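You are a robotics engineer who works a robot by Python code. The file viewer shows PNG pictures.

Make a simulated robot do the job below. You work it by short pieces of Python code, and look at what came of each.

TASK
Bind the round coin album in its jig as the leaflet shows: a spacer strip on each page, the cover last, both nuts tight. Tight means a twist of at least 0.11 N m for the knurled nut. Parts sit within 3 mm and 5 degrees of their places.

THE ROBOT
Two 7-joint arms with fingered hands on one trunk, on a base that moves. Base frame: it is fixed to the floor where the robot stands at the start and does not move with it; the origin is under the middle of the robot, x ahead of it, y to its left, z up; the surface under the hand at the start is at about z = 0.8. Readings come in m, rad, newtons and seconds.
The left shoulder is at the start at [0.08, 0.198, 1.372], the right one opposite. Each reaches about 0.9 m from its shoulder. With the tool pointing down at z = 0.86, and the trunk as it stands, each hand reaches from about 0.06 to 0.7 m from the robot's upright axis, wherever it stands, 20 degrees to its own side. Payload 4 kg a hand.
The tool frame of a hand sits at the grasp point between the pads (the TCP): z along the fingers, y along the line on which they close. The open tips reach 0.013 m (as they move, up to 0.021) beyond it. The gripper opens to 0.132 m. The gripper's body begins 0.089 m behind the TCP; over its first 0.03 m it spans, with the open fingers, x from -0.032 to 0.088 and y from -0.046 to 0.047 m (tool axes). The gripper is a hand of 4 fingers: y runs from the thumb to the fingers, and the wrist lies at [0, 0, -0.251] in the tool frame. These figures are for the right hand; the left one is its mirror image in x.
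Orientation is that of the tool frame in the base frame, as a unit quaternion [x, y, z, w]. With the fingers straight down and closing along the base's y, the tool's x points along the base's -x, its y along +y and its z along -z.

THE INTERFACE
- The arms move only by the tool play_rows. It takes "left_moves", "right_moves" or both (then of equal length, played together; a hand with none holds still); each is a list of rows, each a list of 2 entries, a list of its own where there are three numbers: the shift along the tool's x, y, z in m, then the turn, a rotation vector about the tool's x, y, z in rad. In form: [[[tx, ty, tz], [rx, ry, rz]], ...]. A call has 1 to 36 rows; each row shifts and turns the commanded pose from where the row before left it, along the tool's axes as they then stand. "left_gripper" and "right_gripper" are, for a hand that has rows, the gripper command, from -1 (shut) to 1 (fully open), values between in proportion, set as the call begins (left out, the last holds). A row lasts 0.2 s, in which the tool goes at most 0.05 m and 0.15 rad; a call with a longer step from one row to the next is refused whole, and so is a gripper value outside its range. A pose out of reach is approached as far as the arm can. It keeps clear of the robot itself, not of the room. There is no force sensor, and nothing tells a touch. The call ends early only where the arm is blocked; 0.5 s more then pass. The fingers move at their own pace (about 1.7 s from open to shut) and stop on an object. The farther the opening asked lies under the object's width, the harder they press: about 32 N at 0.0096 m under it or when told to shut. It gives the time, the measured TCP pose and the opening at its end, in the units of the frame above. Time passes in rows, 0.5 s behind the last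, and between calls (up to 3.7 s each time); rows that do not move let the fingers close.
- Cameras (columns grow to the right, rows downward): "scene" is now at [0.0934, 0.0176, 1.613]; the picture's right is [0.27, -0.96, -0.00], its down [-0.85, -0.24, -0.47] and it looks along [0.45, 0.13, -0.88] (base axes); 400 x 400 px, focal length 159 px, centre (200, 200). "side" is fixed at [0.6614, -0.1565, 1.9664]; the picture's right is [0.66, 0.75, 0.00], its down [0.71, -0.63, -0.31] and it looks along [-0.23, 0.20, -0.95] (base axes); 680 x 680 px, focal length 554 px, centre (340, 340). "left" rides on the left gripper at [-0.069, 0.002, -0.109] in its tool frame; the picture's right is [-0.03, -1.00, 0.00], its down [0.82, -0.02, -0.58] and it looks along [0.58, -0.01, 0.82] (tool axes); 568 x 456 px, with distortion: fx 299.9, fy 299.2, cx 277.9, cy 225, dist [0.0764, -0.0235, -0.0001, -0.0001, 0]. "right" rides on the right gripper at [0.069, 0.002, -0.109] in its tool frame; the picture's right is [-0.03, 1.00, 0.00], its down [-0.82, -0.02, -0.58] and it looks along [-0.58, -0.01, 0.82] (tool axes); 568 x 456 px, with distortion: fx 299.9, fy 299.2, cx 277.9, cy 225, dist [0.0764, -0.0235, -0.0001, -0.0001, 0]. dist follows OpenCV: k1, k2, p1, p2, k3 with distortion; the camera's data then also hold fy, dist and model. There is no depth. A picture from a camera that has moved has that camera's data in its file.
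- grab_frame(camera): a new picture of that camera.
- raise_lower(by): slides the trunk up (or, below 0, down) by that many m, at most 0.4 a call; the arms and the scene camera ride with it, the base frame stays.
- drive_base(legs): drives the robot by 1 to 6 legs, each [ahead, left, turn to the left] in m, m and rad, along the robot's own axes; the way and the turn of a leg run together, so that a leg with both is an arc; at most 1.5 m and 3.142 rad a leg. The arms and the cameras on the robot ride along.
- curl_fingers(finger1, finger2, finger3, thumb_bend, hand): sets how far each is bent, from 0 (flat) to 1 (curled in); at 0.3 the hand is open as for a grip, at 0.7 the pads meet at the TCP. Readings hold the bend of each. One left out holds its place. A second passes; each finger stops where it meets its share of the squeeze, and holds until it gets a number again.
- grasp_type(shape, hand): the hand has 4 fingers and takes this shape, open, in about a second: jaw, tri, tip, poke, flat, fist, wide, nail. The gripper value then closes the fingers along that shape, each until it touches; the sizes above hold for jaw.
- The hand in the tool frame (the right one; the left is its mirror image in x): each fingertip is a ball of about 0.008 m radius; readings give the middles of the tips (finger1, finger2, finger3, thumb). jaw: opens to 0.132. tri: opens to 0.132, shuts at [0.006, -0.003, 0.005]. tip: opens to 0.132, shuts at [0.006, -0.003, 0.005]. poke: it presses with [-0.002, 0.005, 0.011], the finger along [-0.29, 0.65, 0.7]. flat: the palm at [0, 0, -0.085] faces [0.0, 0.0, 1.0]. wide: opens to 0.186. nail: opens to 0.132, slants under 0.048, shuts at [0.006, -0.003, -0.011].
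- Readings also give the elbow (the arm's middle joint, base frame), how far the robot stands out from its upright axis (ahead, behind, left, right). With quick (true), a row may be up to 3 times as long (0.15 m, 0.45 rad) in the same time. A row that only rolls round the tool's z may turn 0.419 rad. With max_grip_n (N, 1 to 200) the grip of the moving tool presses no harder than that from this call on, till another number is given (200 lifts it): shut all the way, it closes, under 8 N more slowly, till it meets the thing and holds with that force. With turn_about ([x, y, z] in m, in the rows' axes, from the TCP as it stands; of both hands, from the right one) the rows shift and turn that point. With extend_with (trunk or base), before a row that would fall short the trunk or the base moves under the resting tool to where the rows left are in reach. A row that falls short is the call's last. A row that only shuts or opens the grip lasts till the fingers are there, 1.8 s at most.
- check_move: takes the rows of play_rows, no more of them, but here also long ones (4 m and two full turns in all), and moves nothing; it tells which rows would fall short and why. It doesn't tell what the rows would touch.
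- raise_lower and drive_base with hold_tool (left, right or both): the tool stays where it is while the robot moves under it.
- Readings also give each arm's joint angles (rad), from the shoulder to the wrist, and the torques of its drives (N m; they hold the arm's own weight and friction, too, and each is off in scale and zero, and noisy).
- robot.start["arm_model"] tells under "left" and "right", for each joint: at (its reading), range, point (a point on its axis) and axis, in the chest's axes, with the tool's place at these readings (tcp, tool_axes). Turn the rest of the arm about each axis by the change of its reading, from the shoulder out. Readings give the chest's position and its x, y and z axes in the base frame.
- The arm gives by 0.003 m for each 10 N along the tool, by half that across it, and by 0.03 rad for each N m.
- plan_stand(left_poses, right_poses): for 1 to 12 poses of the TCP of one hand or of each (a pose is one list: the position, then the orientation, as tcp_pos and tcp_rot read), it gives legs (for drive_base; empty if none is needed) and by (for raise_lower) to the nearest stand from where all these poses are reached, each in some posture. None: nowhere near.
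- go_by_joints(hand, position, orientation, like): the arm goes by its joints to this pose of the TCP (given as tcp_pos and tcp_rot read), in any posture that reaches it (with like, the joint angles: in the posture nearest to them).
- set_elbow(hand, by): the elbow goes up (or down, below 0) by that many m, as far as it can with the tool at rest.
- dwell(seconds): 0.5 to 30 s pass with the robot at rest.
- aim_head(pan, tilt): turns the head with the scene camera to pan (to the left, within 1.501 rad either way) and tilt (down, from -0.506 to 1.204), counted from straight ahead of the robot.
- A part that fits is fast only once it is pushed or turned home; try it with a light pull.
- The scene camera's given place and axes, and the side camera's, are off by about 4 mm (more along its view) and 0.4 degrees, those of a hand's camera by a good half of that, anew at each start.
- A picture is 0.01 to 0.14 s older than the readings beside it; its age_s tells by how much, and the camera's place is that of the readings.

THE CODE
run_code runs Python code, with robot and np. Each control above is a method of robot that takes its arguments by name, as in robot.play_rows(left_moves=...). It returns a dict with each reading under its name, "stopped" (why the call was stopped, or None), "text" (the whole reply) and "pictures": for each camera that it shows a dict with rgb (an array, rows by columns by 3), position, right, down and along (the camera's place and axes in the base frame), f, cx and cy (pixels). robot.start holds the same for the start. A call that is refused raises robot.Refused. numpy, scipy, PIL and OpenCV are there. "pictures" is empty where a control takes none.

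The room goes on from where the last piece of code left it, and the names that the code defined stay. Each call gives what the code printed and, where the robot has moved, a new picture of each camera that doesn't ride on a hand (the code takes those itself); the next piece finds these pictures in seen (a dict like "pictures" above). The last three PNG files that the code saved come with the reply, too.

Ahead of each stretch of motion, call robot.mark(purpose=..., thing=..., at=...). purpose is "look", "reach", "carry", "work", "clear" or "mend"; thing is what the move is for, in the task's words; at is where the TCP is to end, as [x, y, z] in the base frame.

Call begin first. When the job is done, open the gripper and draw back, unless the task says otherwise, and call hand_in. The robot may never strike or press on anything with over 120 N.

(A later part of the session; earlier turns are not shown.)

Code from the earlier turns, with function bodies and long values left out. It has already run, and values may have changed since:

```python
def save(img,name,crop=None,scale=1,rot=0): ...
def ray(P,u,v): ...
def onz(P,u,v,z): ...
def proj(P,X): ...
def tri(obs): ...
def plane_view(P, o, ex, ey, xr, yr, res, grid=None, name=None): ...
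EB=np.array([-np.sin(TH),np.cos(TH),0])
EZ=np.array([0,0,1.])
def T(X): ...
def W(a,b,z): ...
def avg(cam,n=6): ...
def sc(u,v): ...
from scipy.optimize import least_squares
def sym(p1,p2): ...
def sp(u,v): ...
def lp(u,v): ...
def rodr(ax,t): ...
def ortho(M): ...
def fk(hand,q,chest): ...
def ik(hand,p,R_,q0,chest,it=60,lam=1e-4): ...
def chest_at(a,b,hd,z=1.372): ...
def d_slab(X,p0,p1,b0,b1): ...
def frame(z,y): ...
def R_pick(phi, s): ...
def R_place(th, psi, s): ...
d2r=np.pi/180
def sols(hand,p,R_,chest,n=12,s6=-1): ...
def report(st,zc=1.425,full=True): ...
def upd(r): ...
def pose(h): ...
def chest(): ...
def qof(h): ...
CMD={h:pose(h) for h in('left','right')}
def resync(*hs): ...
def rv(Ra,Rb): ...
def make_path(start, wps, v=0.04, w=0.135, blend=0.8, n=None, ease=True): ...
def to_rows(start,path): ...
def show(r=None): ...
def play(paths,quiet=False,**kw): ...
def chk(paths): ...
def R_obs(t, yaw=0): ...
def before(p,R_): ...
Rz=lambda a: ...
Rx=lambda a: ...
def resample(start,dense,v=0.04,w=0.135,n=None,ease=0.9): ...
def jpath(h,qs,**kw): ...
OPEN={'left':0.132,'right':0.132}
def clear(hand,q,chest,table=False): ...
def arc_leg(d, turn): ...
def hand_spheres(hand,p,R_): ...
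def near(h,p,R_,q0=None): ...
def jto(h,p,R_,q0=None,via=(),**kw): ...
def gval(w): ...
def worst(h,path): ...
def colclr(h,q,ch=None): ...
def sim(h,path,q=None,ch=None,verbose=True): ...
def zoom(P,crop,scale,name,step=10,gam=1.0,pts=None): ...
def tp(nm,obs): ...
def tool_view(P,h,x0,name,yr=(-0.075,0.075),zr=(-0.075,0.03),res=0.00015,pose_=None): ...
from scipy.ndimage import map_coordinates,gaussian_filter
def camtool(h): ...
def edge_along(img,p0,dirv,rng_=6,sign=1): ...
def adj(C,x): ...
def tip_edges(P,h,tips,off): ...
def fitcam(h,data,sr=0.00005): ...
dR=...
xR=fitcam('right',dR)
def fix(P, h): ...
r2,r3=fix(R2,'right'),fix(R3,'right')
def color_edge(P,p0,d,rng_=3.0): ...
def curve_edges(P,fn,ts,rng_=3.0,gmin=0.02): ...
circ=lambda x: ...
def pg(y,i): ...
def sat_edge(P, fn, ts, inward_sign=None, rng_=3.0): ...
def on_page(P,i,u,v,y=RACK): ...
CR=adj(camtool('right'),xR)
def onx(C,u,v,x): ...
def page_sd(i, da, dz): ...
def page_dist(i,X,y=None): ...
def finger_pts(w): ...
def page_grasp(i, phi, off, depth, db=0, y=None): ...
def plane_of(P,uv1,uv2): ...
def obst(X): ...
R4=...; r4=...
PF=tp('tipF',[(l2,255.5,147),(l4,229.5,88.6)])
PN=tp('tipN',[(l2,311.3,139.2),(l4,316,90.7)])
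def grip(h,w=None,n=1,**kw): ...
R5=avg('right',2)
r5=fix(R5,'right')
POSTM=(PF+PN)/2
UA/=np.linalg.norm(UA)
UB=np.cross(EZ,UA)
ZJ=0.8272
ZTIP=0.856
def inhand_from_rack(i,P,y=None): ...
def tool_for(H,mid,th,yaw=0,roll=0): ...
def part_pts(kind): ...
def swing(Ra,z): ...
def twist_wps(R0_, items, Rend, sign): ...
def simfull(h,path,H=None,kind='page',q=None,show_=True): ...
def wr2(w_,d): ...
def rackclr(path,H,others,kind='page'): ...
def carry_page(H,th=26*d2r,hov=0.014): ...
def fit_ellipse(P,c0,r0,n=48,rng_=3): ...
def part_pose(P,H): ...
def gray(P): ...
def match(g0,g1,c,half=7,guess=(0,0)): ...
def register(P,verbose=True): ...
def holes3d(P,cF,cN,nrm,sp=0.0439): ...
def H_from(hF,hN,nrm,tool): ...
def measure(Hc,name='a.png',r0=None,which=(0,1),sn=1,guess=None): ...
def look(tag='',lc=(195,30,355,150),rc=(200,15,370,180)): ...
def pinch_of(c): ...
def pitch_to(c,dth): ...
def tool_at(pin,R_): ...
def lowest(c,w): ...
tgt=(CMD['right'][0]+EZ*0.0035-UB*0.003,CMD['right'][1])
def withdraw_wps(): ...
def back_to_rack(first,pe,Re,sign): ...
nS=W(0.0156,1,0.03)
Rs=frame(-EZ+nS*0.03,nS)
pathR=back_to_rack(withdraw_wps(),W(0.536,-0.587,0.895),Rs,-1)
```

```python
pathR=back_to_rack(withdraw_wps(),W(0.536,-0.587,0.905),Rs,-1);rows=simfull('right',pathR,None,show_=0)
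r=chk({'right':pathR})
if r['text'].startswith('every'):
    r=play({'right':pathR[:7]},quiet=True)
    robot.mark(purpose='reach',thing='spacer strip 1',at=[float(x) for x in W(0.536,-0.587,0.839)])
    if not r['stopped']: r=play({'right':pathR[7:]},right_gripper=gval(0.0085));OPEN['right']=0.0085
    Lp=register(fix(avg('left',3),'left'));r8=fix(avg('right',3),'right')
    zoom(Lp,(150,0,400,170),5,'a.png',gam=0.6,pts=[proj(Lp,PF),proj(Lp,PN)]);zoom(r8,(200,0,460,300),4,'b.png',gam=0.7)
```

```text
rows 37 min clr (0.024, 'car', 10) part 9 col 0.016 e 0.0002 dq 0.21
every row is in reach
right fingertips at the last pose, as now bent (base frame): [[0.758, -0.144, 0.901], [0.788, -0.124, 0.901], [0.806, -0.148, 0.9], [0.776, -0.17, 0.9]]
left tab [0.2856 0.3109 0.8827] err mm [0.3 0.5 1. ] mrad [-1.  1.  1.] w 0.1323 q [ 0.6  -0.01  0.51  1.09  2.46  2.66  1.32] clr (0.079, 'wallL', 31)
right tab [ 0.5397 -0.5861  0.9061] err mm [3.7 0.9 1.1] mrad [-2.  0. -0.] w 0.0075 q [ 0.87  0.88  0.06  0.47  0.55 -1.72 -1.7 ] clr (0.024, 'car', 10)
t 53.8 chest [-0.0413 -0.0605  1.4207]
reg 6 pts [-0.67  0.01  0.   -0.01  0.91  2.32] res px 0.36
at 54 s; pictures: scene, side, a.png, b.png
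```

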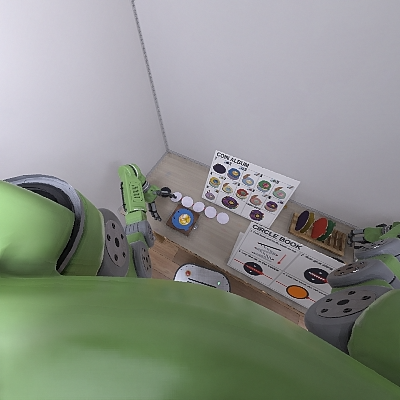

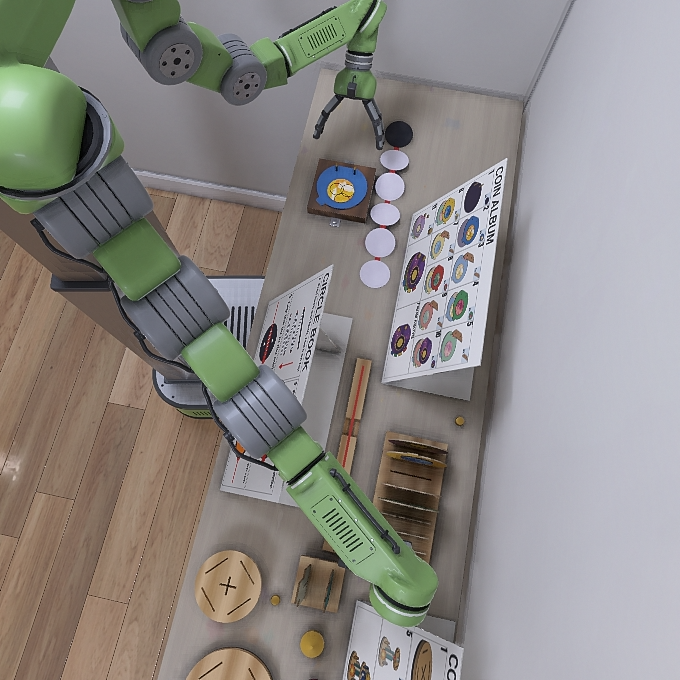

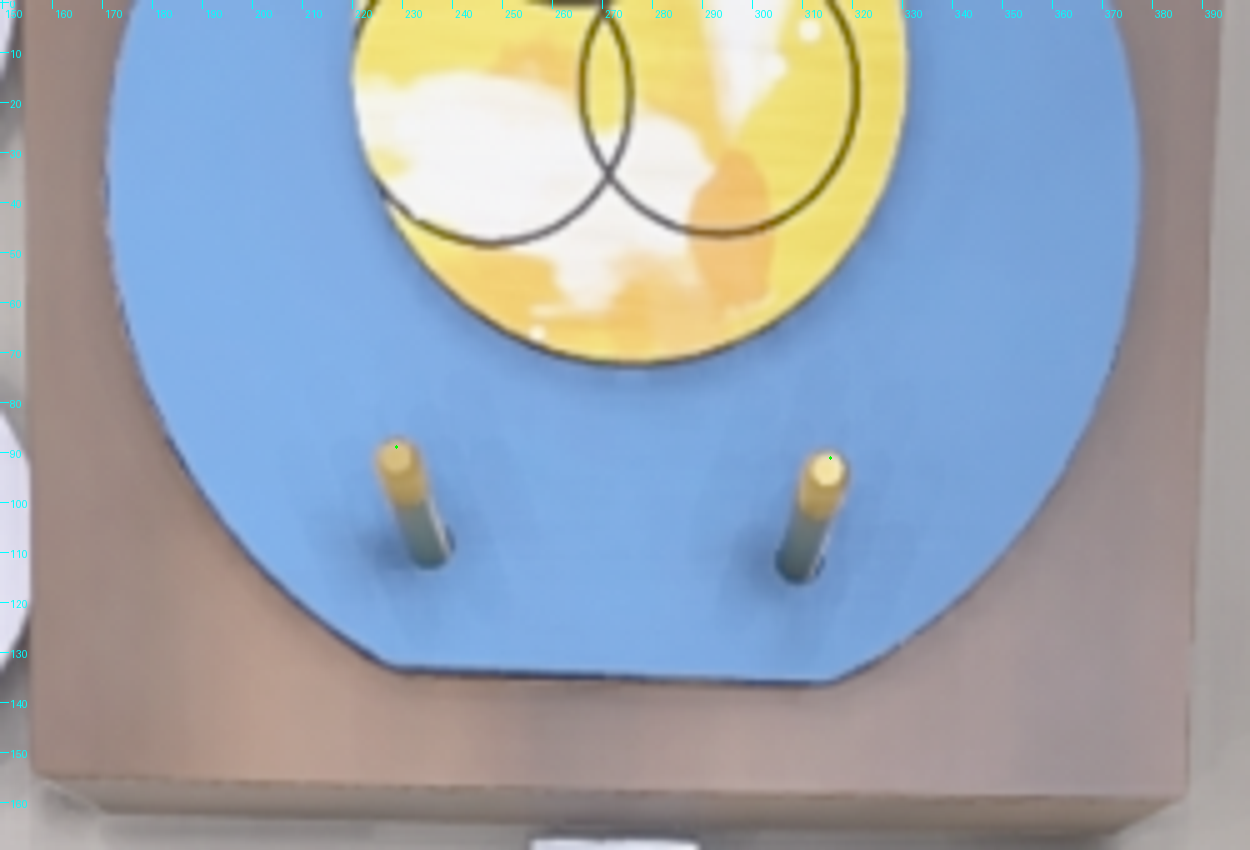

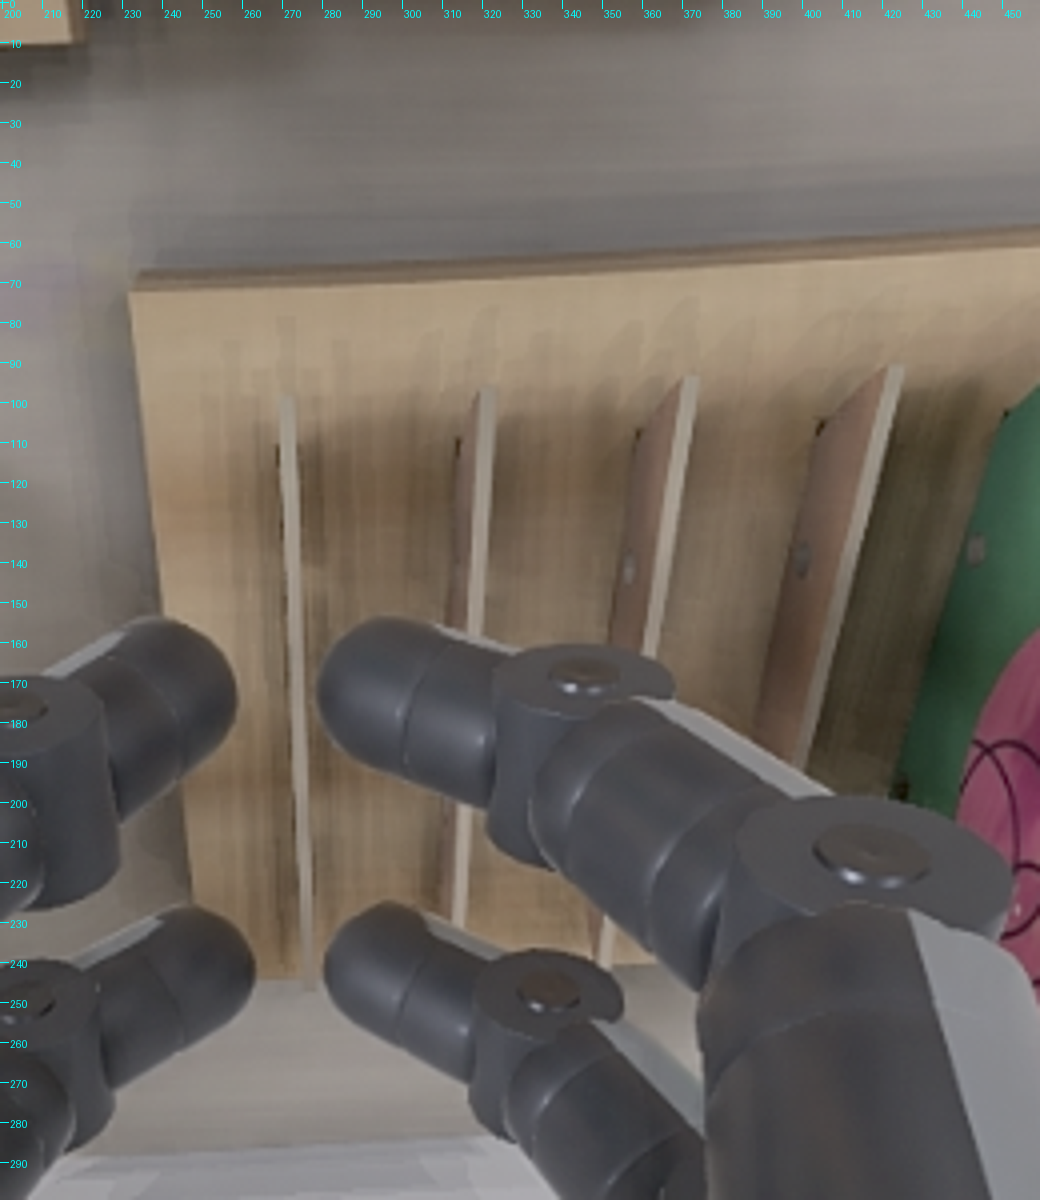

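```python
views={'2':r2,'3':r3,'4':r4,'5':r5,'8':r8}
F={'s4n':{'2':(1,72.3),'3':(72,75),'4':(5,58),'8':(271.3,98)},
's3n':{'2':(34,72.4),'3':(107.5,75.7),'4':(52,58),'5':(14,51.7),'8':(321.3,96.5)},
's2n':{'2':(67,73),'3':(143,76),'4':(98,58.5),'5':(68,52.3),'8':(372.2,93.5)},
's1n':{'3':(177.7,76),'8':(423.5,90.8)},
's4f':{'2':(52.5,184.3),'3':(109.8,198.2),'4':(60,215.3),'5':(31.5,229.5),'8':(276.8,246)},
's3f':{'2':(79.6,184.5),'4':(98.3,214),'5':(74,228.5)},
'h4n':{'2':(29,107.3),'3':(94.4,115.3),'4':(38.2,111),'5':(3.3,112.5)},
'h4f':{'2':(49.5,152.3),'3':(108.7,163),'4':(59,171.8),'5':(29.5,181)},
'h3n':{'2':(59,107.7),'3':(126.6,115.3),'4':(80.2,110.8),'5':(51,112.3)},
'h3f':{'2':(76.5,152.2),'3':(138.2,163),'4':(97.4,171.3),'5':(73,180)},
'h2n':{'3':(157.8,115),'4':(121,110.7),'8':(356.5,141.3)},
'h2f':{'3':(167.6,163.5),'4':(134.8,170.2)},
'hgn':{'3':(219.3,115),'4':(198,110),'8':(443.3,136.5)},
'rFR':{'2':(45.5,187),'3':(98.8,201.3),'4':(49,220.7),'8':(248,244)},
'rNR':{'3':(52,60.3),'8':(231.8,72)},'rNL':{'2':(281.3,58),'3':(371,59)}}
names=list(F);X0=np.array([tri([(views[k],*uv) for k,uv in F[n].items()])[0] for n in names]);vk=list(views)
def mount(P,m):
    return adj(P,np.r_[P['toolR']@m[:3],P['toolR']@m[3:]])
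def fba(x):
    m=x[:6];dv=x[6:6+6*len(vk)].reshape(-1,6);X=x[6+6*len(vk):].reshape(-1,3);V={k:adj(mount(views[k],m),dv[i]) for i,k in enumerate(vk)};r=[]
    for n,Xn in zip(names,X):
        for k,uv in F[n].items(): r+=list((proj(V[k],Xn)-uv)/0.4)
    for a,b in(('h4n','h4f'),('h3n','h3f'),('h2n','h2f')): r.append((np.linalg.norm(X[names.index(a)]-X[names.index(b)])-0.044)/0.0003)
    for a,b in(('s4n','s4f'),('s3n','s3f'),('rNL','rFR'),('rNL','rNR')): r.append((X[names.index(a)][2]-X[names.index(b)][2])/0.0006)
    D=adj(CR,m)
    for Xc,pts in dR:
        d=ray(D,pts[:,0],pts[:,1]);r+=list((np.linalg.norm(np.cross(d,Xc-D['position']),axis=1)-0.00815)/0.0012)
    return np.r_[r,(dv[:,:3]/0.0006).ravel(),(dv[:,3:]/0.0015).ravel(),(m[:3]+xR[:3])/0.003,(m[3:]+xR[3:6])/0.004]
s=least_squares(fba,np.r_[np.zeros(6+6*len(vk)),X0.ravel()],x_scale=1e-3,loss='soft_l1')
print('mount',s.x[:6]*1000,'rms',np.std(s.fun));print(s.x[6:36].reshape(-1,6)*1000)
XB=dict(zip(names,s.x[36:].reshape(-1,3)))
for n in names: print(n,T(XB[n]))
print('r8 tool-cmd',1000*T(r8['toolp']-CMD['right'][0]),1000*rv(CMD['right'][1],r8['toolR']))
```

```text
mount [ 0.2358 -0.0655  0.5338  0.0798 -3.2896 -0.7782] rms 0.4253427539821815
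[[ 0.0022 -0.304   0.201  -0.5621 -0.215  -0.6737]
 [ 0.2909  0.0525  0.3841  0.1997 -0.7366  0.3644]
 [ 0.3147  0.3171 -0.6753  0.684   0.0888  0.0794]
 [-0.5246  0.0066 -0.1263  0.1583  0.1799 -0.872 ]
 [-0.1524 -0.0685  0.0583 -0.2726  0.2539  1.2117]]
s4n [ 0.5035 -0.5839  0.8387]
s3n [ 0.5039 -0.5561  0.8388]
s2n [ 0.5042 -0.5282  0.8387]
s1n [ 0.5044 -0.5002  0.8387]
s4f [ 0.6096 -0.5854  0.8388]
s3f [ 0.6102 -0.5578  0.8388]
h4n [ 0.5349 -0.5831  0.8266]
h4f [ 0.5788 -0.5844  0.8254]
h3n [ 0.5352 -0.5549  0.8272]
h3f [ 0.5791 -0.5564  0.8256]
h2n [ 0.536  -0.5289  0.8229]
h2f [ 0.5799 -0.5287  0.8245]
hgn [ 0.5366 -0.473   0.8233]
rFR [ 0.6207 -0.609   0.8204]
rNR [ 0.4926 -0.606   0.8212]
rNL [ 0.496  -0.3393  0.8207]
r8 tool-cmd [ 1.2522 -0.4969  1.9525] [-1.0752  0.5894 -1.0481]
at 54 s; pictures: none, as the robot has not moved
```

```python
xR=xR+s.x[:6];CR=adj(camtool('right'),xR)
SPB={4:-0.5843,3:-0.5566,2:-0.5286,1:-0.5007};SPZ=0.8388;SPA={4:0.5566,3:0.557,2:0.5573,1:0.5576}
z0=chest()[0][2]
r=upd(robot.raise_lower(by=-0.055,hold_tool='left'));print(r['text'][:200])
dz=chest()[0][2]-z0;CMD['right']=(CMD['right'][0]+EZ*dz,CMD['right'][1]);show(r)
r9=fix(avg('right',3),'right');print('tool-cmd',1000*T(r9['toolp']-CMD['right'][0]),1000*rv(CMD['right'][1],r9['toolR']))
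def sp_line(k,n=20): return [XB['s4n']+(XB['s4f']-XB['s4n'])*t+W(SPA[k]-SPA[4],SPB[k]-SPB[4],0) for t in np.linspace(0,1,n)]
zoom(r9,(200,40,460,340),4,'b.png',gam=0.7,pts=[proj(r9,X) for k in SPB for X in sp_line(k)])
```

```text
Traceback (most recent call last):
  File "code61", line 2, in <module>
    xR=xR+s.x[:6];CR=adj(camtool('right'),xR)
       ~~^~~~~~~~
ValueError: operands could not be broadcast together with shapes (7,) (6,)
at 54 s; pictures: none, as the robot has not moved
```

```python
xR=xR[:6]+s.x[:6];CR=adj(camtool('right'),xR)
SPB={4:-0.5843,3:-0.5566,2:-0.5286,1:-0.5007};SPZ=0.8388;SPA={4:0.5566,3:0.557,2:0.5573,1:0.5576}
z0=chest()[0][2]
r=upd(robot.raise_lower(by=-0.055,hold_tool='left'));print(r['text'][:200])
dz=chest()[0][2]-z0;CMD['right']=(CMD['right'][0]+EZ*dz,CMD['right'][1]);show(r)
r9=fix(avg('right',3),'right');print('tool-cmd',1000*T(r9['toolp']-CMD['right'][0]),1000*rv(CMD['right'][1],r9['toolR']))
def sp_line(k,n=20): return [XB['s4n']+(XB['s4f']-XB['s4n'])*t+W(SPA[k]-SPA[4],SPB[k]-SPB[4],0) for t in np.linspace(0,1,n)]
zoom(r9,(200,40,460,340),4,'b.png',gam=0.7,pts=[proj(r9,X) for k in SPB for X in sp_line(k)])
```

```text
time: 55.4
left_tcp_pos: [0.0417, 0.4196, 0.883]
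left_tcp_rot: [0.428, 0.855, -0.13, 0.261]
left_grip_width: 0.1323
left_shape: jaw
left_bend: [0.3, 0.3, 0.3, 0.3]
left_fingertips: [[-0.0174, 0.0739, 
left tab [0.2851 0.3107 0.883 ] err mm [-0.2  0.3  1.3] mrad [-1.  1.  1.] w 0.1323 q [ 0.6  -0.17  0.88  0.94  2.3   2.86  1.17] clr (0.079, 'wallL', 31)
right tab [ 0.5363 -0.5878  0.8506] err mm [ 0.3 -0.8 -5.3] mrad [-4.  2. -2.] w 0.0075 q [ 0.87  0.95 -0.09  0.55  0.55 -1.7  -1.7 ] clr (0.017, 'car', 11)
t 55.4 chest [-0.0411 -0.0603  1.3716]
tool-cmd [-0.4373 -0.0784 -6.4907] [-1.5966  1.24   -1.3254]
at 55 s; pictures: scene, side, b.png
```

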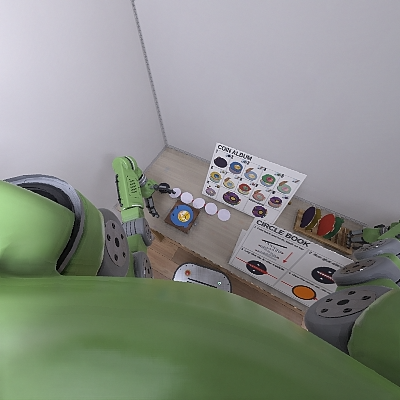

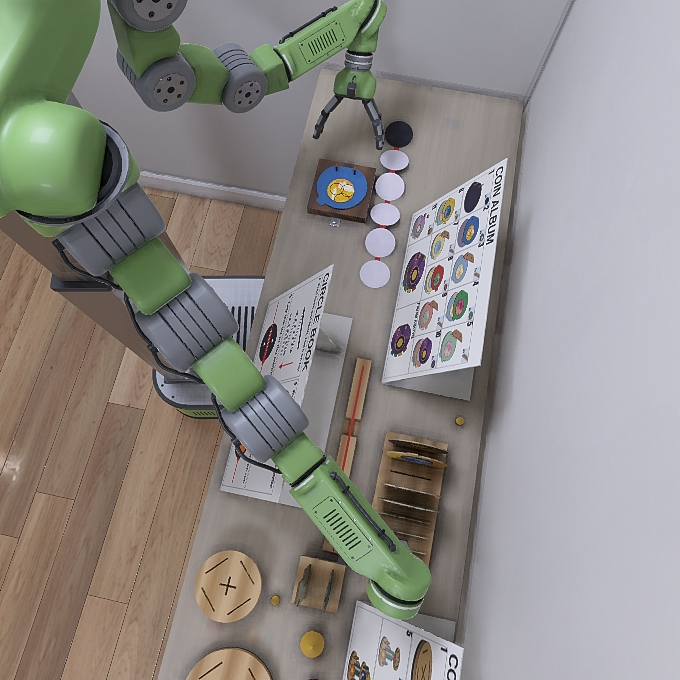

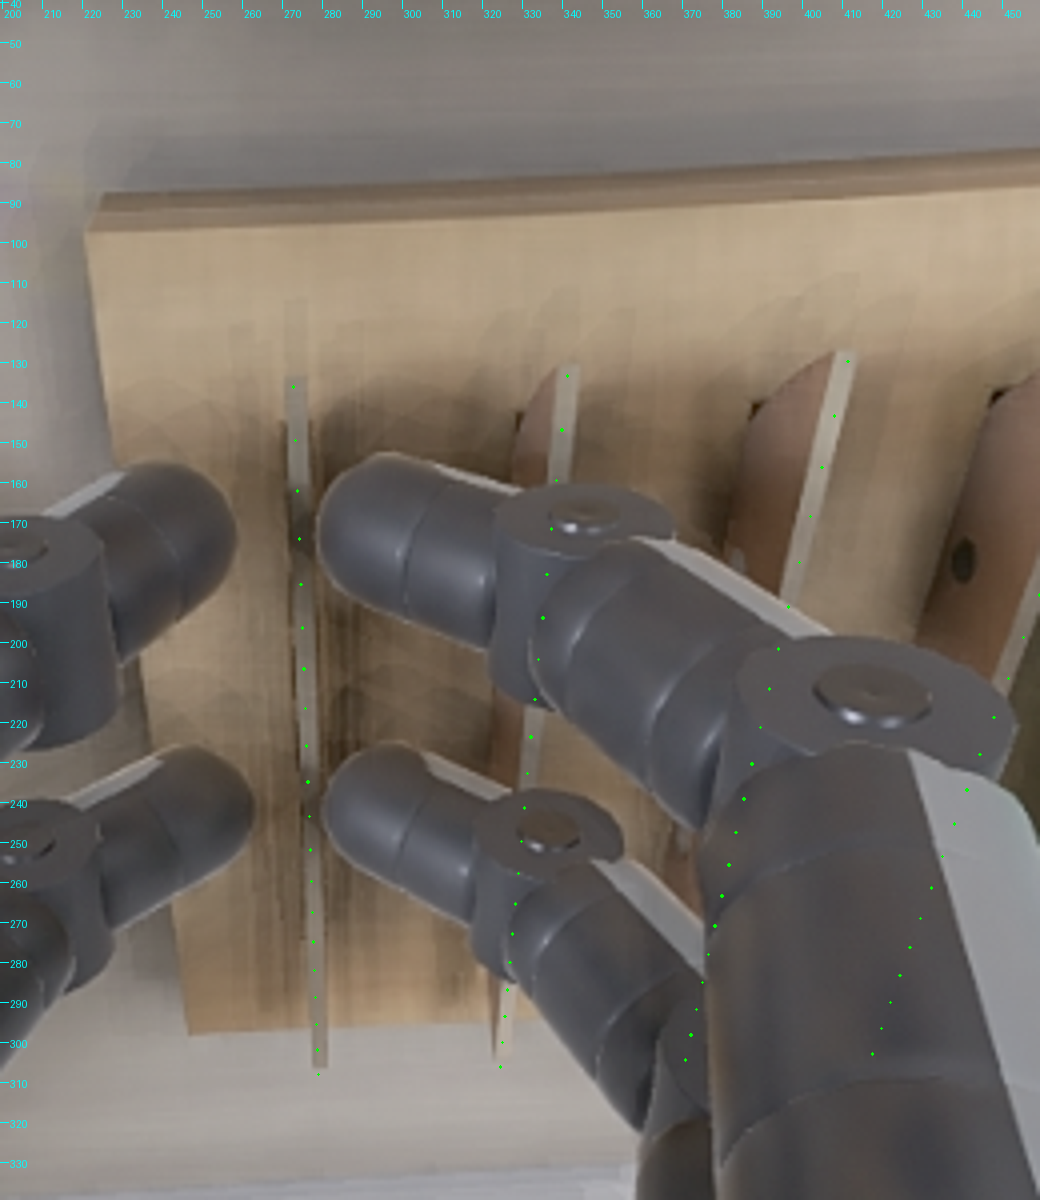

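```python
CMD['right']=(W(0.536,-0.587,0.850),CMD['right'][1])
def spacer_from_ends(P,uvN,uvF,L=0.1061):
    dN,dF=ray(P,*uvN),ray(P,*uvF);k=dN[2]/dF[2];t=L/np.linalg.norm(dN-k*dF)
    N,F_=P['position']+t*dN,P['position']+k*t*dF
    print('ends',T(N),T(F_),'in tool mm',1000*P['toolR'].T@(N-P['toolp']),1000*P['toolR'].T@(F_-P['toolp']));return N,F_
N_,F_=spacer_from_ends(r9,(273.5,133),(279.3,306.2))
def spacer_target(P,N,F_,depth=0.005,off=-0.022,db=-0.0012):
    u=(F_-N)/np.linalg.norm(F_-N);pin=(N+F_)/2+u*off-EZ*depth+np.cross(EZ,u)*db
    d=pin-(P['toolp']+P['toolR'][:,2]*0.005);print('shift mm',1000*T(d));return CMD['right'][0]+d,CMD['right'][1]
tgt=spacer_target(r9,N_,F_)
pathR=make_path(CMD['right'],[tgt],v=0.004,blend=0.6);rr_=chk({'right':pathR})
```

```text
ends [ 0.5023 -0.5836  0.8383] [ 0.6084 -0.5852  0.8383] in tool mm [33.2974  2.6279 11.2514] [-72.8025   2.577   11.1225]
shift mm [ -2.2323   1.6401 -11.1253]
every row is in reach
right fingertips at the last pose, as now bent (base frame): [[0.757, -0.148, 0.835], [0.786, -0.127, 0.835], [0.8, -0.147, 0.834], [0.77, -0.168, 0.835]]
at 55 s; pictures: scene, side
```

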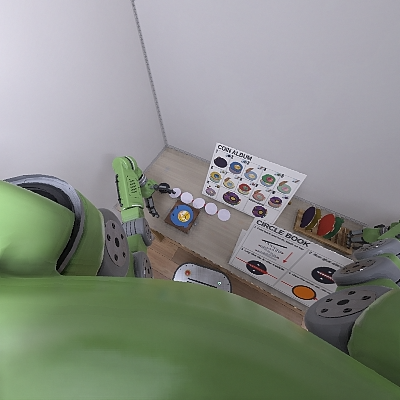

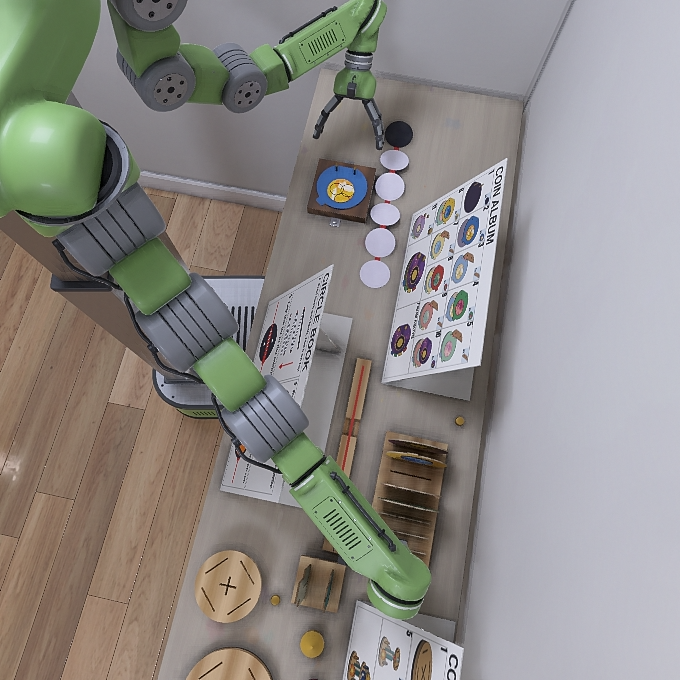

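```python
r=play({'right':pathR},quiet=True)
if not r['stopped']:
    grip('right');OPEN['right']=0.003
    r10=fix(avg('right',2),'right');zoom(r10,(200,60,400,360),4,'a.png',gam=0.7)
    robot.mark(purpose='carry',thing='spacer strip 1',at=[float(x) for x in W(0.265,0.24,0.855)])
    r=upd(robot.raise_lower(by=0.055,hold_tool='left'));CMD['right']=(CMD['right'][0]+EZ*0.055,CMD['right'][1]);show(r)
    r11=fix(avg('right',2),'right');zoom(r11,(200,60,400,360),4,'b.png',gam=0.7)
```

```text
right width 0.0 tips [[0.0186, 0.0062, 0.0053], [-0.0181, 0.006, 0.005], [-0.0184, -0.0061, 0.0045], [0.0183, -0.0052, 0.0045]] stopped None
left tab [0.2857 0.3106 0.8822] err mm [0.4 0.2 0.5] mrad [ 2. -2.  2.] w 0.1323 q [ 0.6  -0.04  0.58  1.    2.52  2.59  1.36] clr (0.081, 'wallL', 31)
right tab [ 0.5355 -0.5862  0.8947] err mm [ 1.7 -0.9  0.8] mrad [-4.  2. -2.] w 0.0 q [ 0.87  0.95 -0.07  0.48  0.52 -1.64 -1.73] clr (0.025, 'car', 10)
t 59.1 chest [-0.0396 -0.0614  1.4248]
at 59 s; pictures: scene, side, a.png, b.png
```

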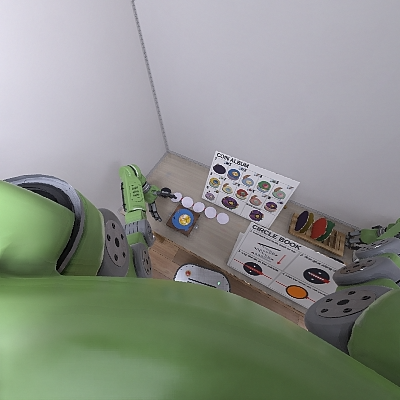

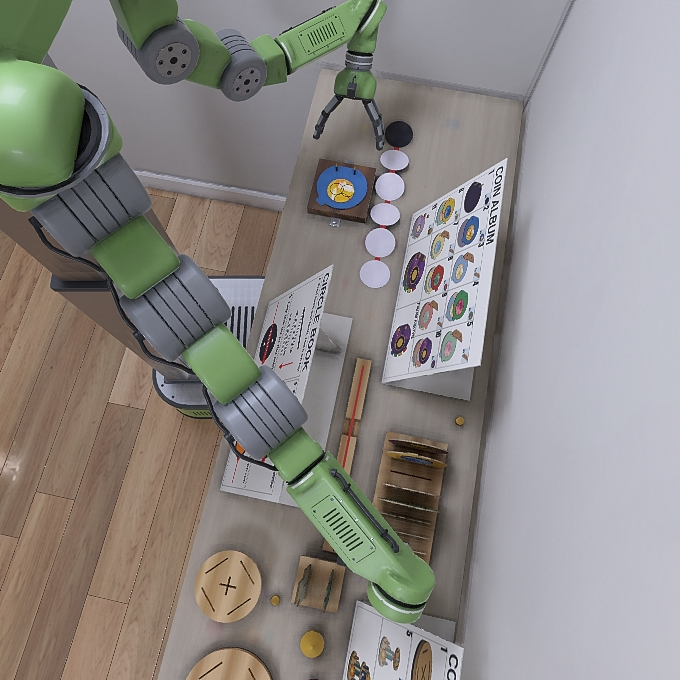

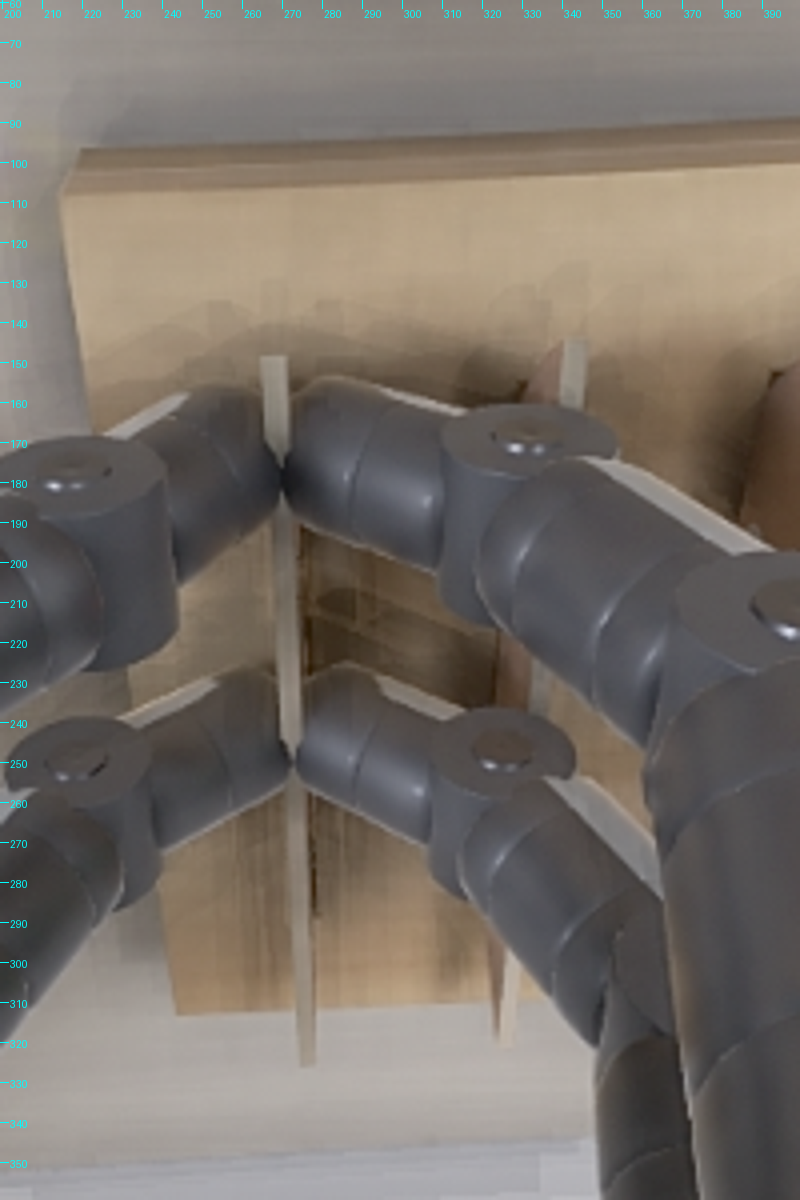

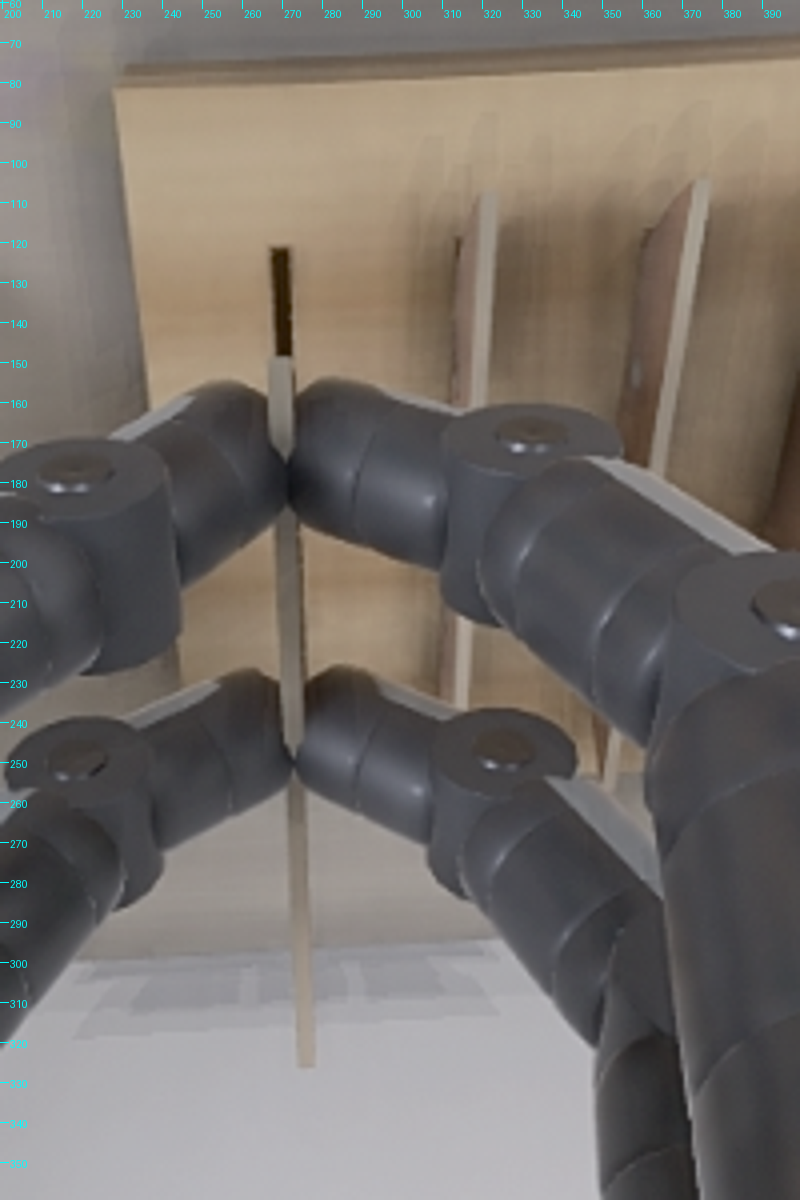

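```python
def H_spacer(uvN,uvF,sgn=1):
    dN,dF=ray(CR,*uvN),ray(CR,*uvF);o=CR['position']
    k=dN[2]/dF[2];t=0.1061/np.linalg.norm(dN-k*dF);N,F_=o+t*dN,o+k*t*dF;print('in tool',1000*N,1000*F_)
    m=(N+F_)/2;m[1]=0;m[2]+=0.014
    return m,np.column_stack([[-1,0,0],[0,0,1],[0,1,0]]).astype(float)
HS=H_spacer((269.5,148.3),(276.3,326))
def find_tips(name='c.png'):
    global PF,PN,POSTM,UA,UB
    Lp=register(fix(avg('left',4),'left'));out=[]
    img=Lp['rgb'].astype(float);yel=gaussian_filter(img[...,0]+img[...,1]-1.0*img[...,2],0.6)
    for X in(PF,PN):
        c=proj(Lp,X);best=(-1e9,)
        an=np.arange(0,6.28,0.26)
        for du in np.arange(-4,4.01,0.2):
            for dv in np.arange(-4,4.01,0.2):
                f=lambda r_:map_coordinates(yel,[c[1]+dv+r_*np.sin(an),c[0]+du+r_*np.cos(an)],order=1)
                sc=np.minimum(f(2.2)-f(4.4),45).mean()
                if sc>best[0]: best=(sc,c+[du,dv])
        out.append(best[1])
    zoom(Lp,(210,70,335,125),10,name,gam=0.7,pts=out)
    return Lp,out
def set_posts(Lp,out):
    global PF,PN,POSTM,UA,UB
    a,b=onz(Lp,*out[0],ZTIP),onz(Lp,*out[1],ZTIP);print('posts moved mm',np.round(1000*T(a-PF),2),np.round(1000*T(b-PN),2),'sp',np.linalg.norm(a-b))
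    PF,PN=a,b;POSTM=(a+b)/2;UA=(a-b)/np.linalg.norm(a-b);UB=np.cross(EZ,UA)
Lp,out=find_tips();print(out);set_posts(Lp,out)
def carry_spacer(H,th,hov=0.010):
    p0,R0_=CMD['right'];pe,Re=tool_for(H,POSTM+EZ*hov,th);a0=T(p0)
    items=[(W(a0[0]-0.005,a0[1],0.96),R0_[:,2],0,0.04),(W(0.515,a0[1]+0.05,1.01),W(-0.05,0.06,-1),0.0),
           wr2((0.51,-0.33,1.265),(-0.13,0.22,-0.96))+(0.2,),wr2((0.455,-0.13,1.22),(-0.08,0.48,-0.87))+(0.5,),wr2((0.33,-0.02,1.13),(0.0,0.70,-0.7))+(0.8,),(pe+EZ*0.035-EB*0.012,Re[:,2],1.0,0.04)]
    wps,tw=twist_wps(R0_,items,Re,0)
    return make_path(CMD['right'],wps+[(pe,Re,0.015)],v=0.047,w=0.143,blend=0.9)
TH_S=33*d2r
pathR=carry_spacer(HS,TH_S);rows=simfull('right',pathR,HS,'spacer',show_=3);print(rackclr(pathR,HS,[0,1,3,4],'spacer'))
r=chk({'right':pathR})
```

```text
in tool [32.0206  1.2201 -1.8521] [-74.0783   0.7467  -1.8521]
reg 6 pts [-0.8   0.21  0.13 -0.66  0.76  1.35] res px 0.27
[array([227.4594,  90.8879]), array([313.3042,  93.1866])]
posts moved mm [0.67 0.88 0.18] [ 1.17  0.85 -0.13] sp 0.04327257197604836
0 [ 0.533 -0.585  0.901] (0.028, 'car', 10) part 0.073 0.874 col 0.195 e 0.000 dq 0.07 [ 0.87  0.89 -0.02  0.54  0.55 -1.71 -1.7 ]
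3 [ 0.52  -0.553  0.987] (0.084, 'car', 10) part 0.103 0.958 col 0.159 e 0.000 dq 0.23 [ 0.83  0.58  0.36  0.82  0.86 -2.29 -1.34]
6 [ 0.499 -0.426  1.015] (0.089, 'circ', 24) part 0.128 0.985 col 0.099 e 0.000 dq 0.16 [ 0.67  0.18  0.84  0.87  1.25 -2.72 -0.82]
9 [ 0.479 -0.289  1.021] (0.078, 'alb', 12) part 0.057 0.989 col 0.046 e 0.000 dq 0.09 [ 0.44 -0.13  1.2   0.81  1.42 -2.77 -0.51]
12 [ 0.457 -0.151  1.012] (0.053, 'circ', 5) part 0.041 0.982 col 0.023 e 0.000 dq 0.09 [ 0.21 -0.31  1.22  0.96  1.42 -2.57 -0.4 ]
15 [ 0.431 -0.015  0.999] (0.026, 'circ', 5) part 0.058 0.972 col 0.029 e 0.000 dq 0.13 [-0.06 -0.34  1.08  1.13  1.3  -2.21 -0.39]
18 [0.365 0.102 0.969] (0.036, 'circ', 30) part 0.102 0.946 col 0.041 e 0.000 dq 0.19 [-0.34 -0.43  0.89  1.3   1.12 -1.7  -0.48]
21 [0.294 0.197 0.927] (0.048, 'circ', 30) part 0.144 0.91 col 0.06 e 0.000 dq 0.19 [-0.63 -0.39  0.67  1.29  1.01 -1.11 -0.67]
24 [0.267 0.236 0.883] (0.058, 'circ', 29) part 0.153 0.868 col 0.064 e 0.000 dq 0.05 [-0.74 -0.27  0.5   1.16  1.07 -0.82 -0.89]
26 [0.267 0.24  0.873] (0.056, 'circ', 29) part 0.15 0.858 col 0.064 e 0.000 dq 0.01 [-0.75 -0.23  0.47  1.13  1.09 -0.79 -0.93]
rows 27 min clr (0.026, 'circ', 5) part 0.031 col 0.023 e 0.0002 dq 0.23
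0.0427
every row is in reach
right fingertips at the last pose, as now bent (base frame): [[0.052, 0.345, 0.876], [0.08, 0.367, 0.876], [0.084, 0.362, 0.867], [0.054, 0.34, 0.867]]
at 59 s; pictures: scene, side, c.png
```

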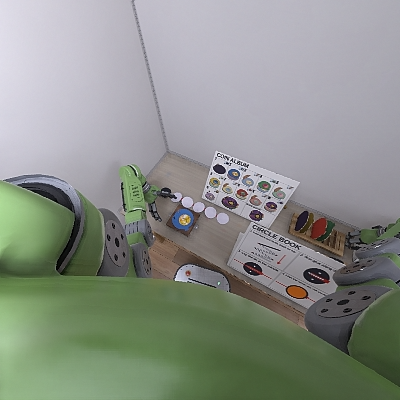

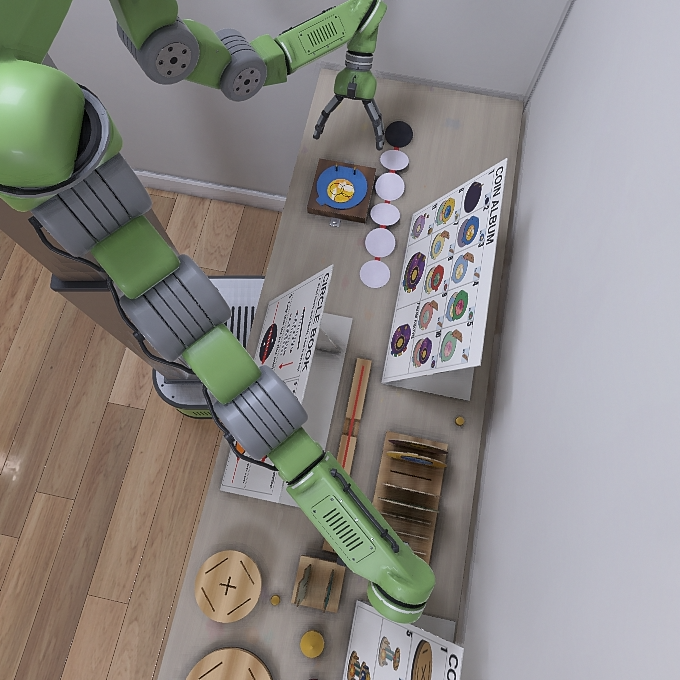

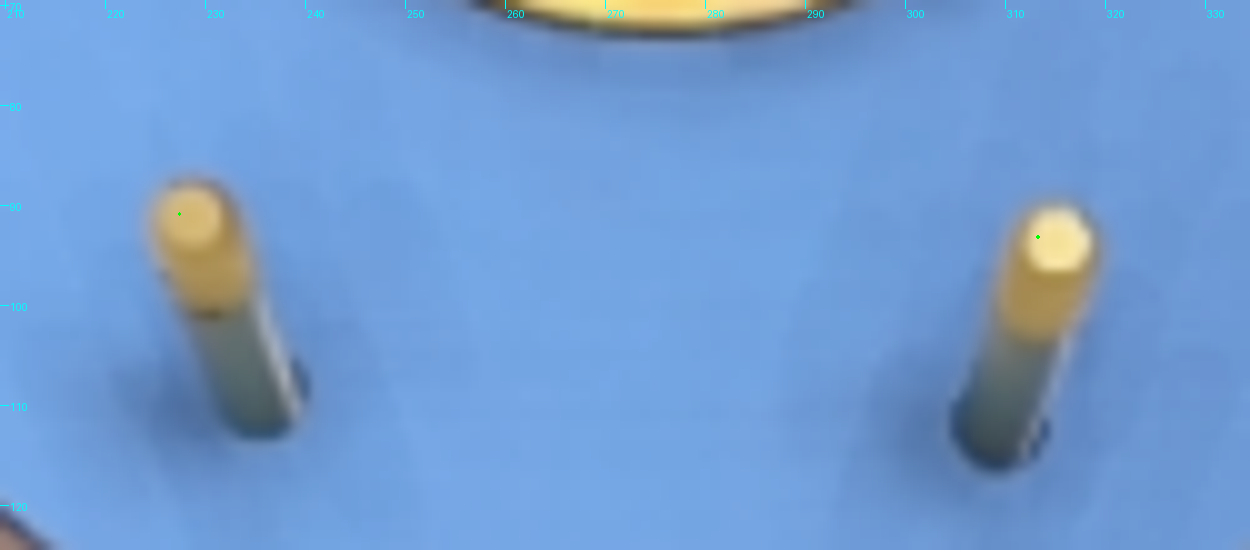

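```python
set_posts(Lp,[(228.6,91.0),(315.3,93.2)])
def carry_spacer(H,th,hov=0.010):
    p0,R0_=CMD['right'];pe,Re=tool_for(H,POSTM+EZ*hov,th);a0=T(p0)
    items=[(W(a0[0]-0.005,a0[1],0.96),R0_[:,2],0,0.04),(W(0.515,a0[1]+0.05,1.01),W(-0.05,0.06,-1),0.0),
           wr2((0.51,-0.33,1.265),(-0.13,0.22,-0.96))+(0.2,),wr2((0.457,-0.125,1.232),(-0.06,0.48,-0.87))+(0.5,),wr2((0.33,-0.01,1.14),(0.0,0.70,-0.7))+(0.8,),(pe+EZ*0.035-EB*0.012,Re[:,2],1.0,0.04)]
    wps,tw=twist_wps(R0_,items,Re,0)
    return make_path(CMD['right'],wps+[(pe,Re,0.015)],v=0.047,w=0.143,blend=0.9)
pathR=carry_spacer(HS,TH_S);rows=simfull('right',pathR,HS,'spacer',show_=0)
if min(r_[1][0] for r_ in rows)>0.02 and min(r_[4] for r_ in rows)>0.008:
    r=play({'right':pathR})
    Lp,Rp=look(lc=(130,0,410,175),rc=(180,60,400,340))
    o=CMD['right'][0]+CMD['right'][1]@HS[0];Rw=CMD['right'][1]@HS[1];print([proj(Lp,o+Rw@[s_*0.022,0,0]) for s_ in(1,-1)])
```

```text
posts moved mm [-0.57  0.03  0.  ] [-1.01 -0.01  0.  ] sp 0.043711180938419955
rows 28 min clr (0.027, 'car', 10) part 0.034 col 0.023 e 0.0002 dq 0.22
left tab [0.2842 0.3122 0.8817] err mm [-1.1  1.8  0. ] mrad [ 0. -1.  1.] w 0.1323 q [0.6  0.   0.49 1.06 2.51 2.6  1.36] clr (0.078, 'wallL', 31)
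right tab [0.2657 0.2397 0.8739] err mm [-0.8  0.1  1.3] mrad [2. 4. 0.] w 0.0 q [-0.74 -0.32  0.7   0.93  1.16 -0.75 -1.03] clr (0.06, 'circ', 29)
t 65.8 chest [-0.0415 -0.0577  1.4281]
reg 6 pts [-0.55  0.76 -0.38  0.    0.46 -0.48] res px 0.37
[array([224.0045,  78.0079]), array([317.9416,  80.3616])]
at 66 s; pictures: scene, side, a.png, b.png
```

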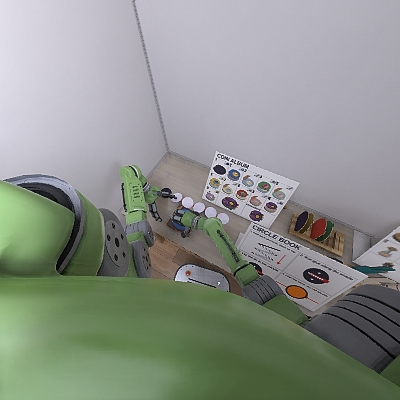

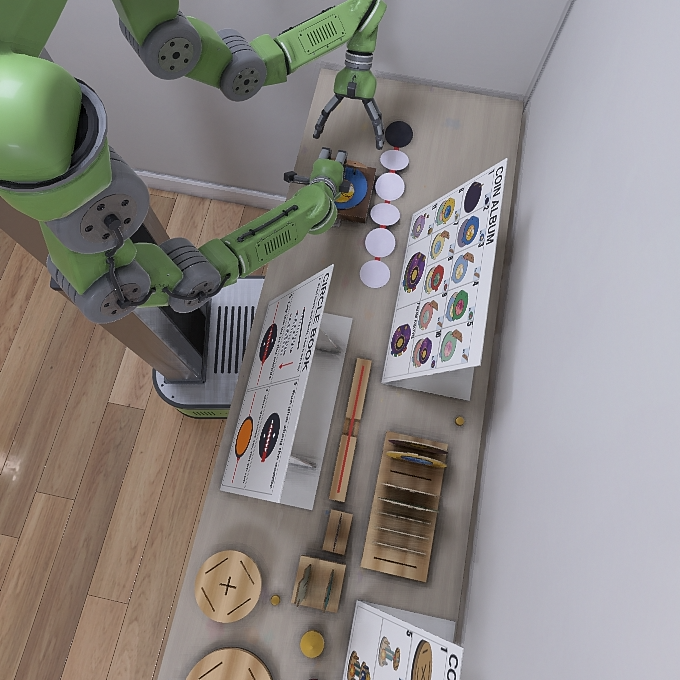

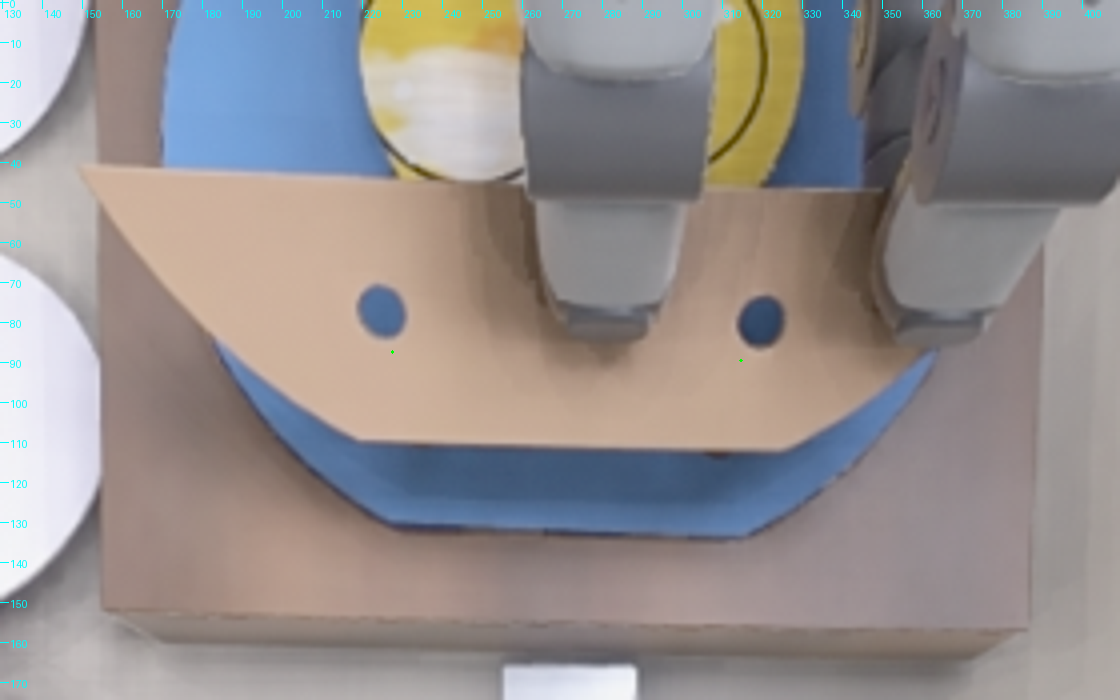

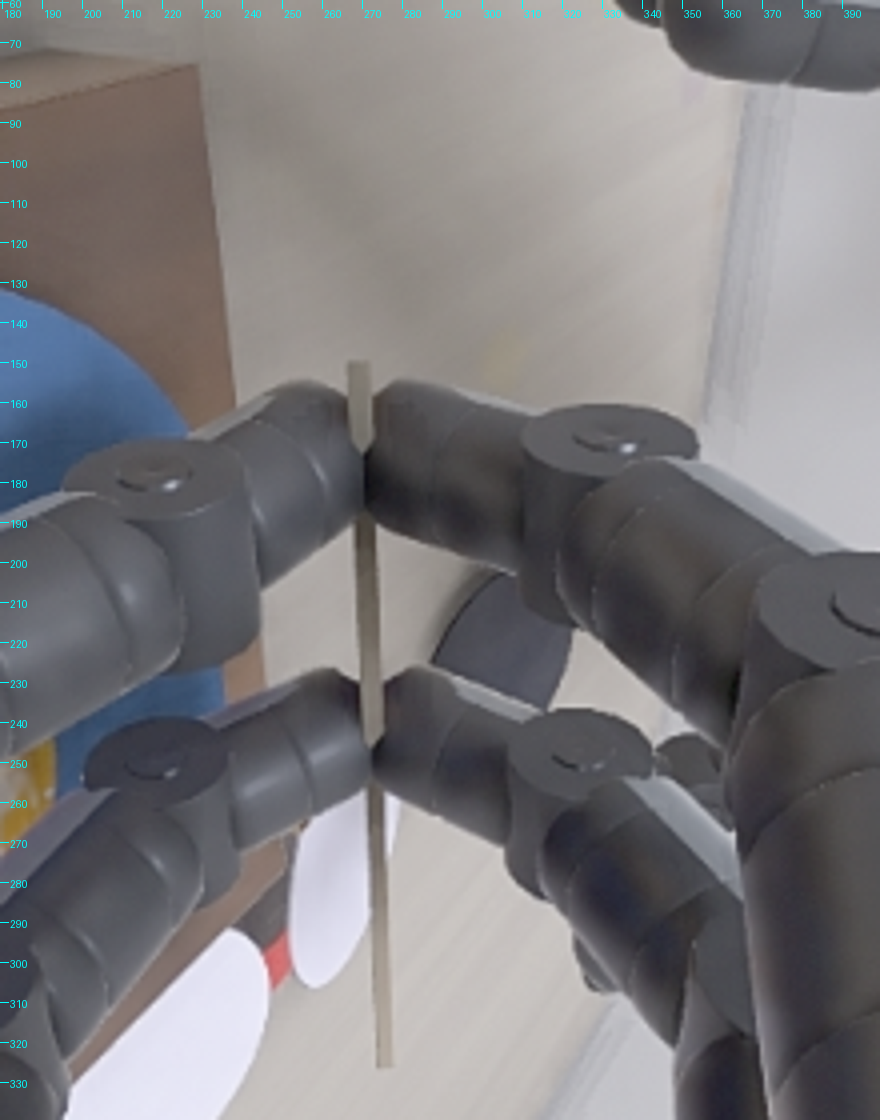

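```python
Hc,Lp,Rp,hh=measure(HS,'c.png')
print('H',Hc[0],HS[0])
pe,Re=tool_for(Hc,POSTM+EZ*0.003,TH_S)
pathR=make_path(CMD['right'],[(pe,Re)],v=0.004,w=0.03,blend=0.6)
r=play({'right':pathR})
Hc2,Lp,Rp,hh=measure(Hc,'a.png')
```

```text
reg 6 pts [-0.55  0.76 -0.38 -0.01  0.48 -0.43] res px 0.37
hole [224.96  77.46] [ 11.6  13.8 149.4] pred [224.  78.]
hole [319.91  80.08] [11.6 13.4 20.5] pred [317.9  80.4]
holes - tips mm [-0.62  0.6  11.9 ] [-0.81  0.68 11.83] off tool plane mm 2.65
H [-0.0203  0.0019  0.0117] [-0.021   0.      0.0121]
left tab [0.2842 0.3122 0.8817] err mm [-1.1  1.8  0. ] mrad [ 0. -1.  1.] w 0.1323 q [0.6  0.   0.49 1.06 2.51 2.6  1.36] clr (0.078, 'wallL', 31)
right tab [0.2665 0.2388 0.8643] err mm [-0.7 -0.2  0.5] mrad [ 3.  2. -0.] w 0.0 q [-0.74 -0.3   0.66  0.91  1.18 -0.74 -1.08] clr (0.056, 'circ', 29)
t 67.2 chest [-0.0415 -0.0576  1.4281]
reg 6 pts [-0.51  0.69 -0.26 -0.08  0.67  0.01] res px 0.39
hole [226.94  83.58] [ 10.7  13.1 152.6] pred [226.5  84.7]
hole [315.98  85.98] [10.7 12.6 16.3] pred [315.9  87. ]
holes - tips mm [-0.   -0.69  2.69] [-0.19 -0.63  2.65] off tool plane mm 2.27
at 67 s; pictures: scene, side, c.png, a.png
```

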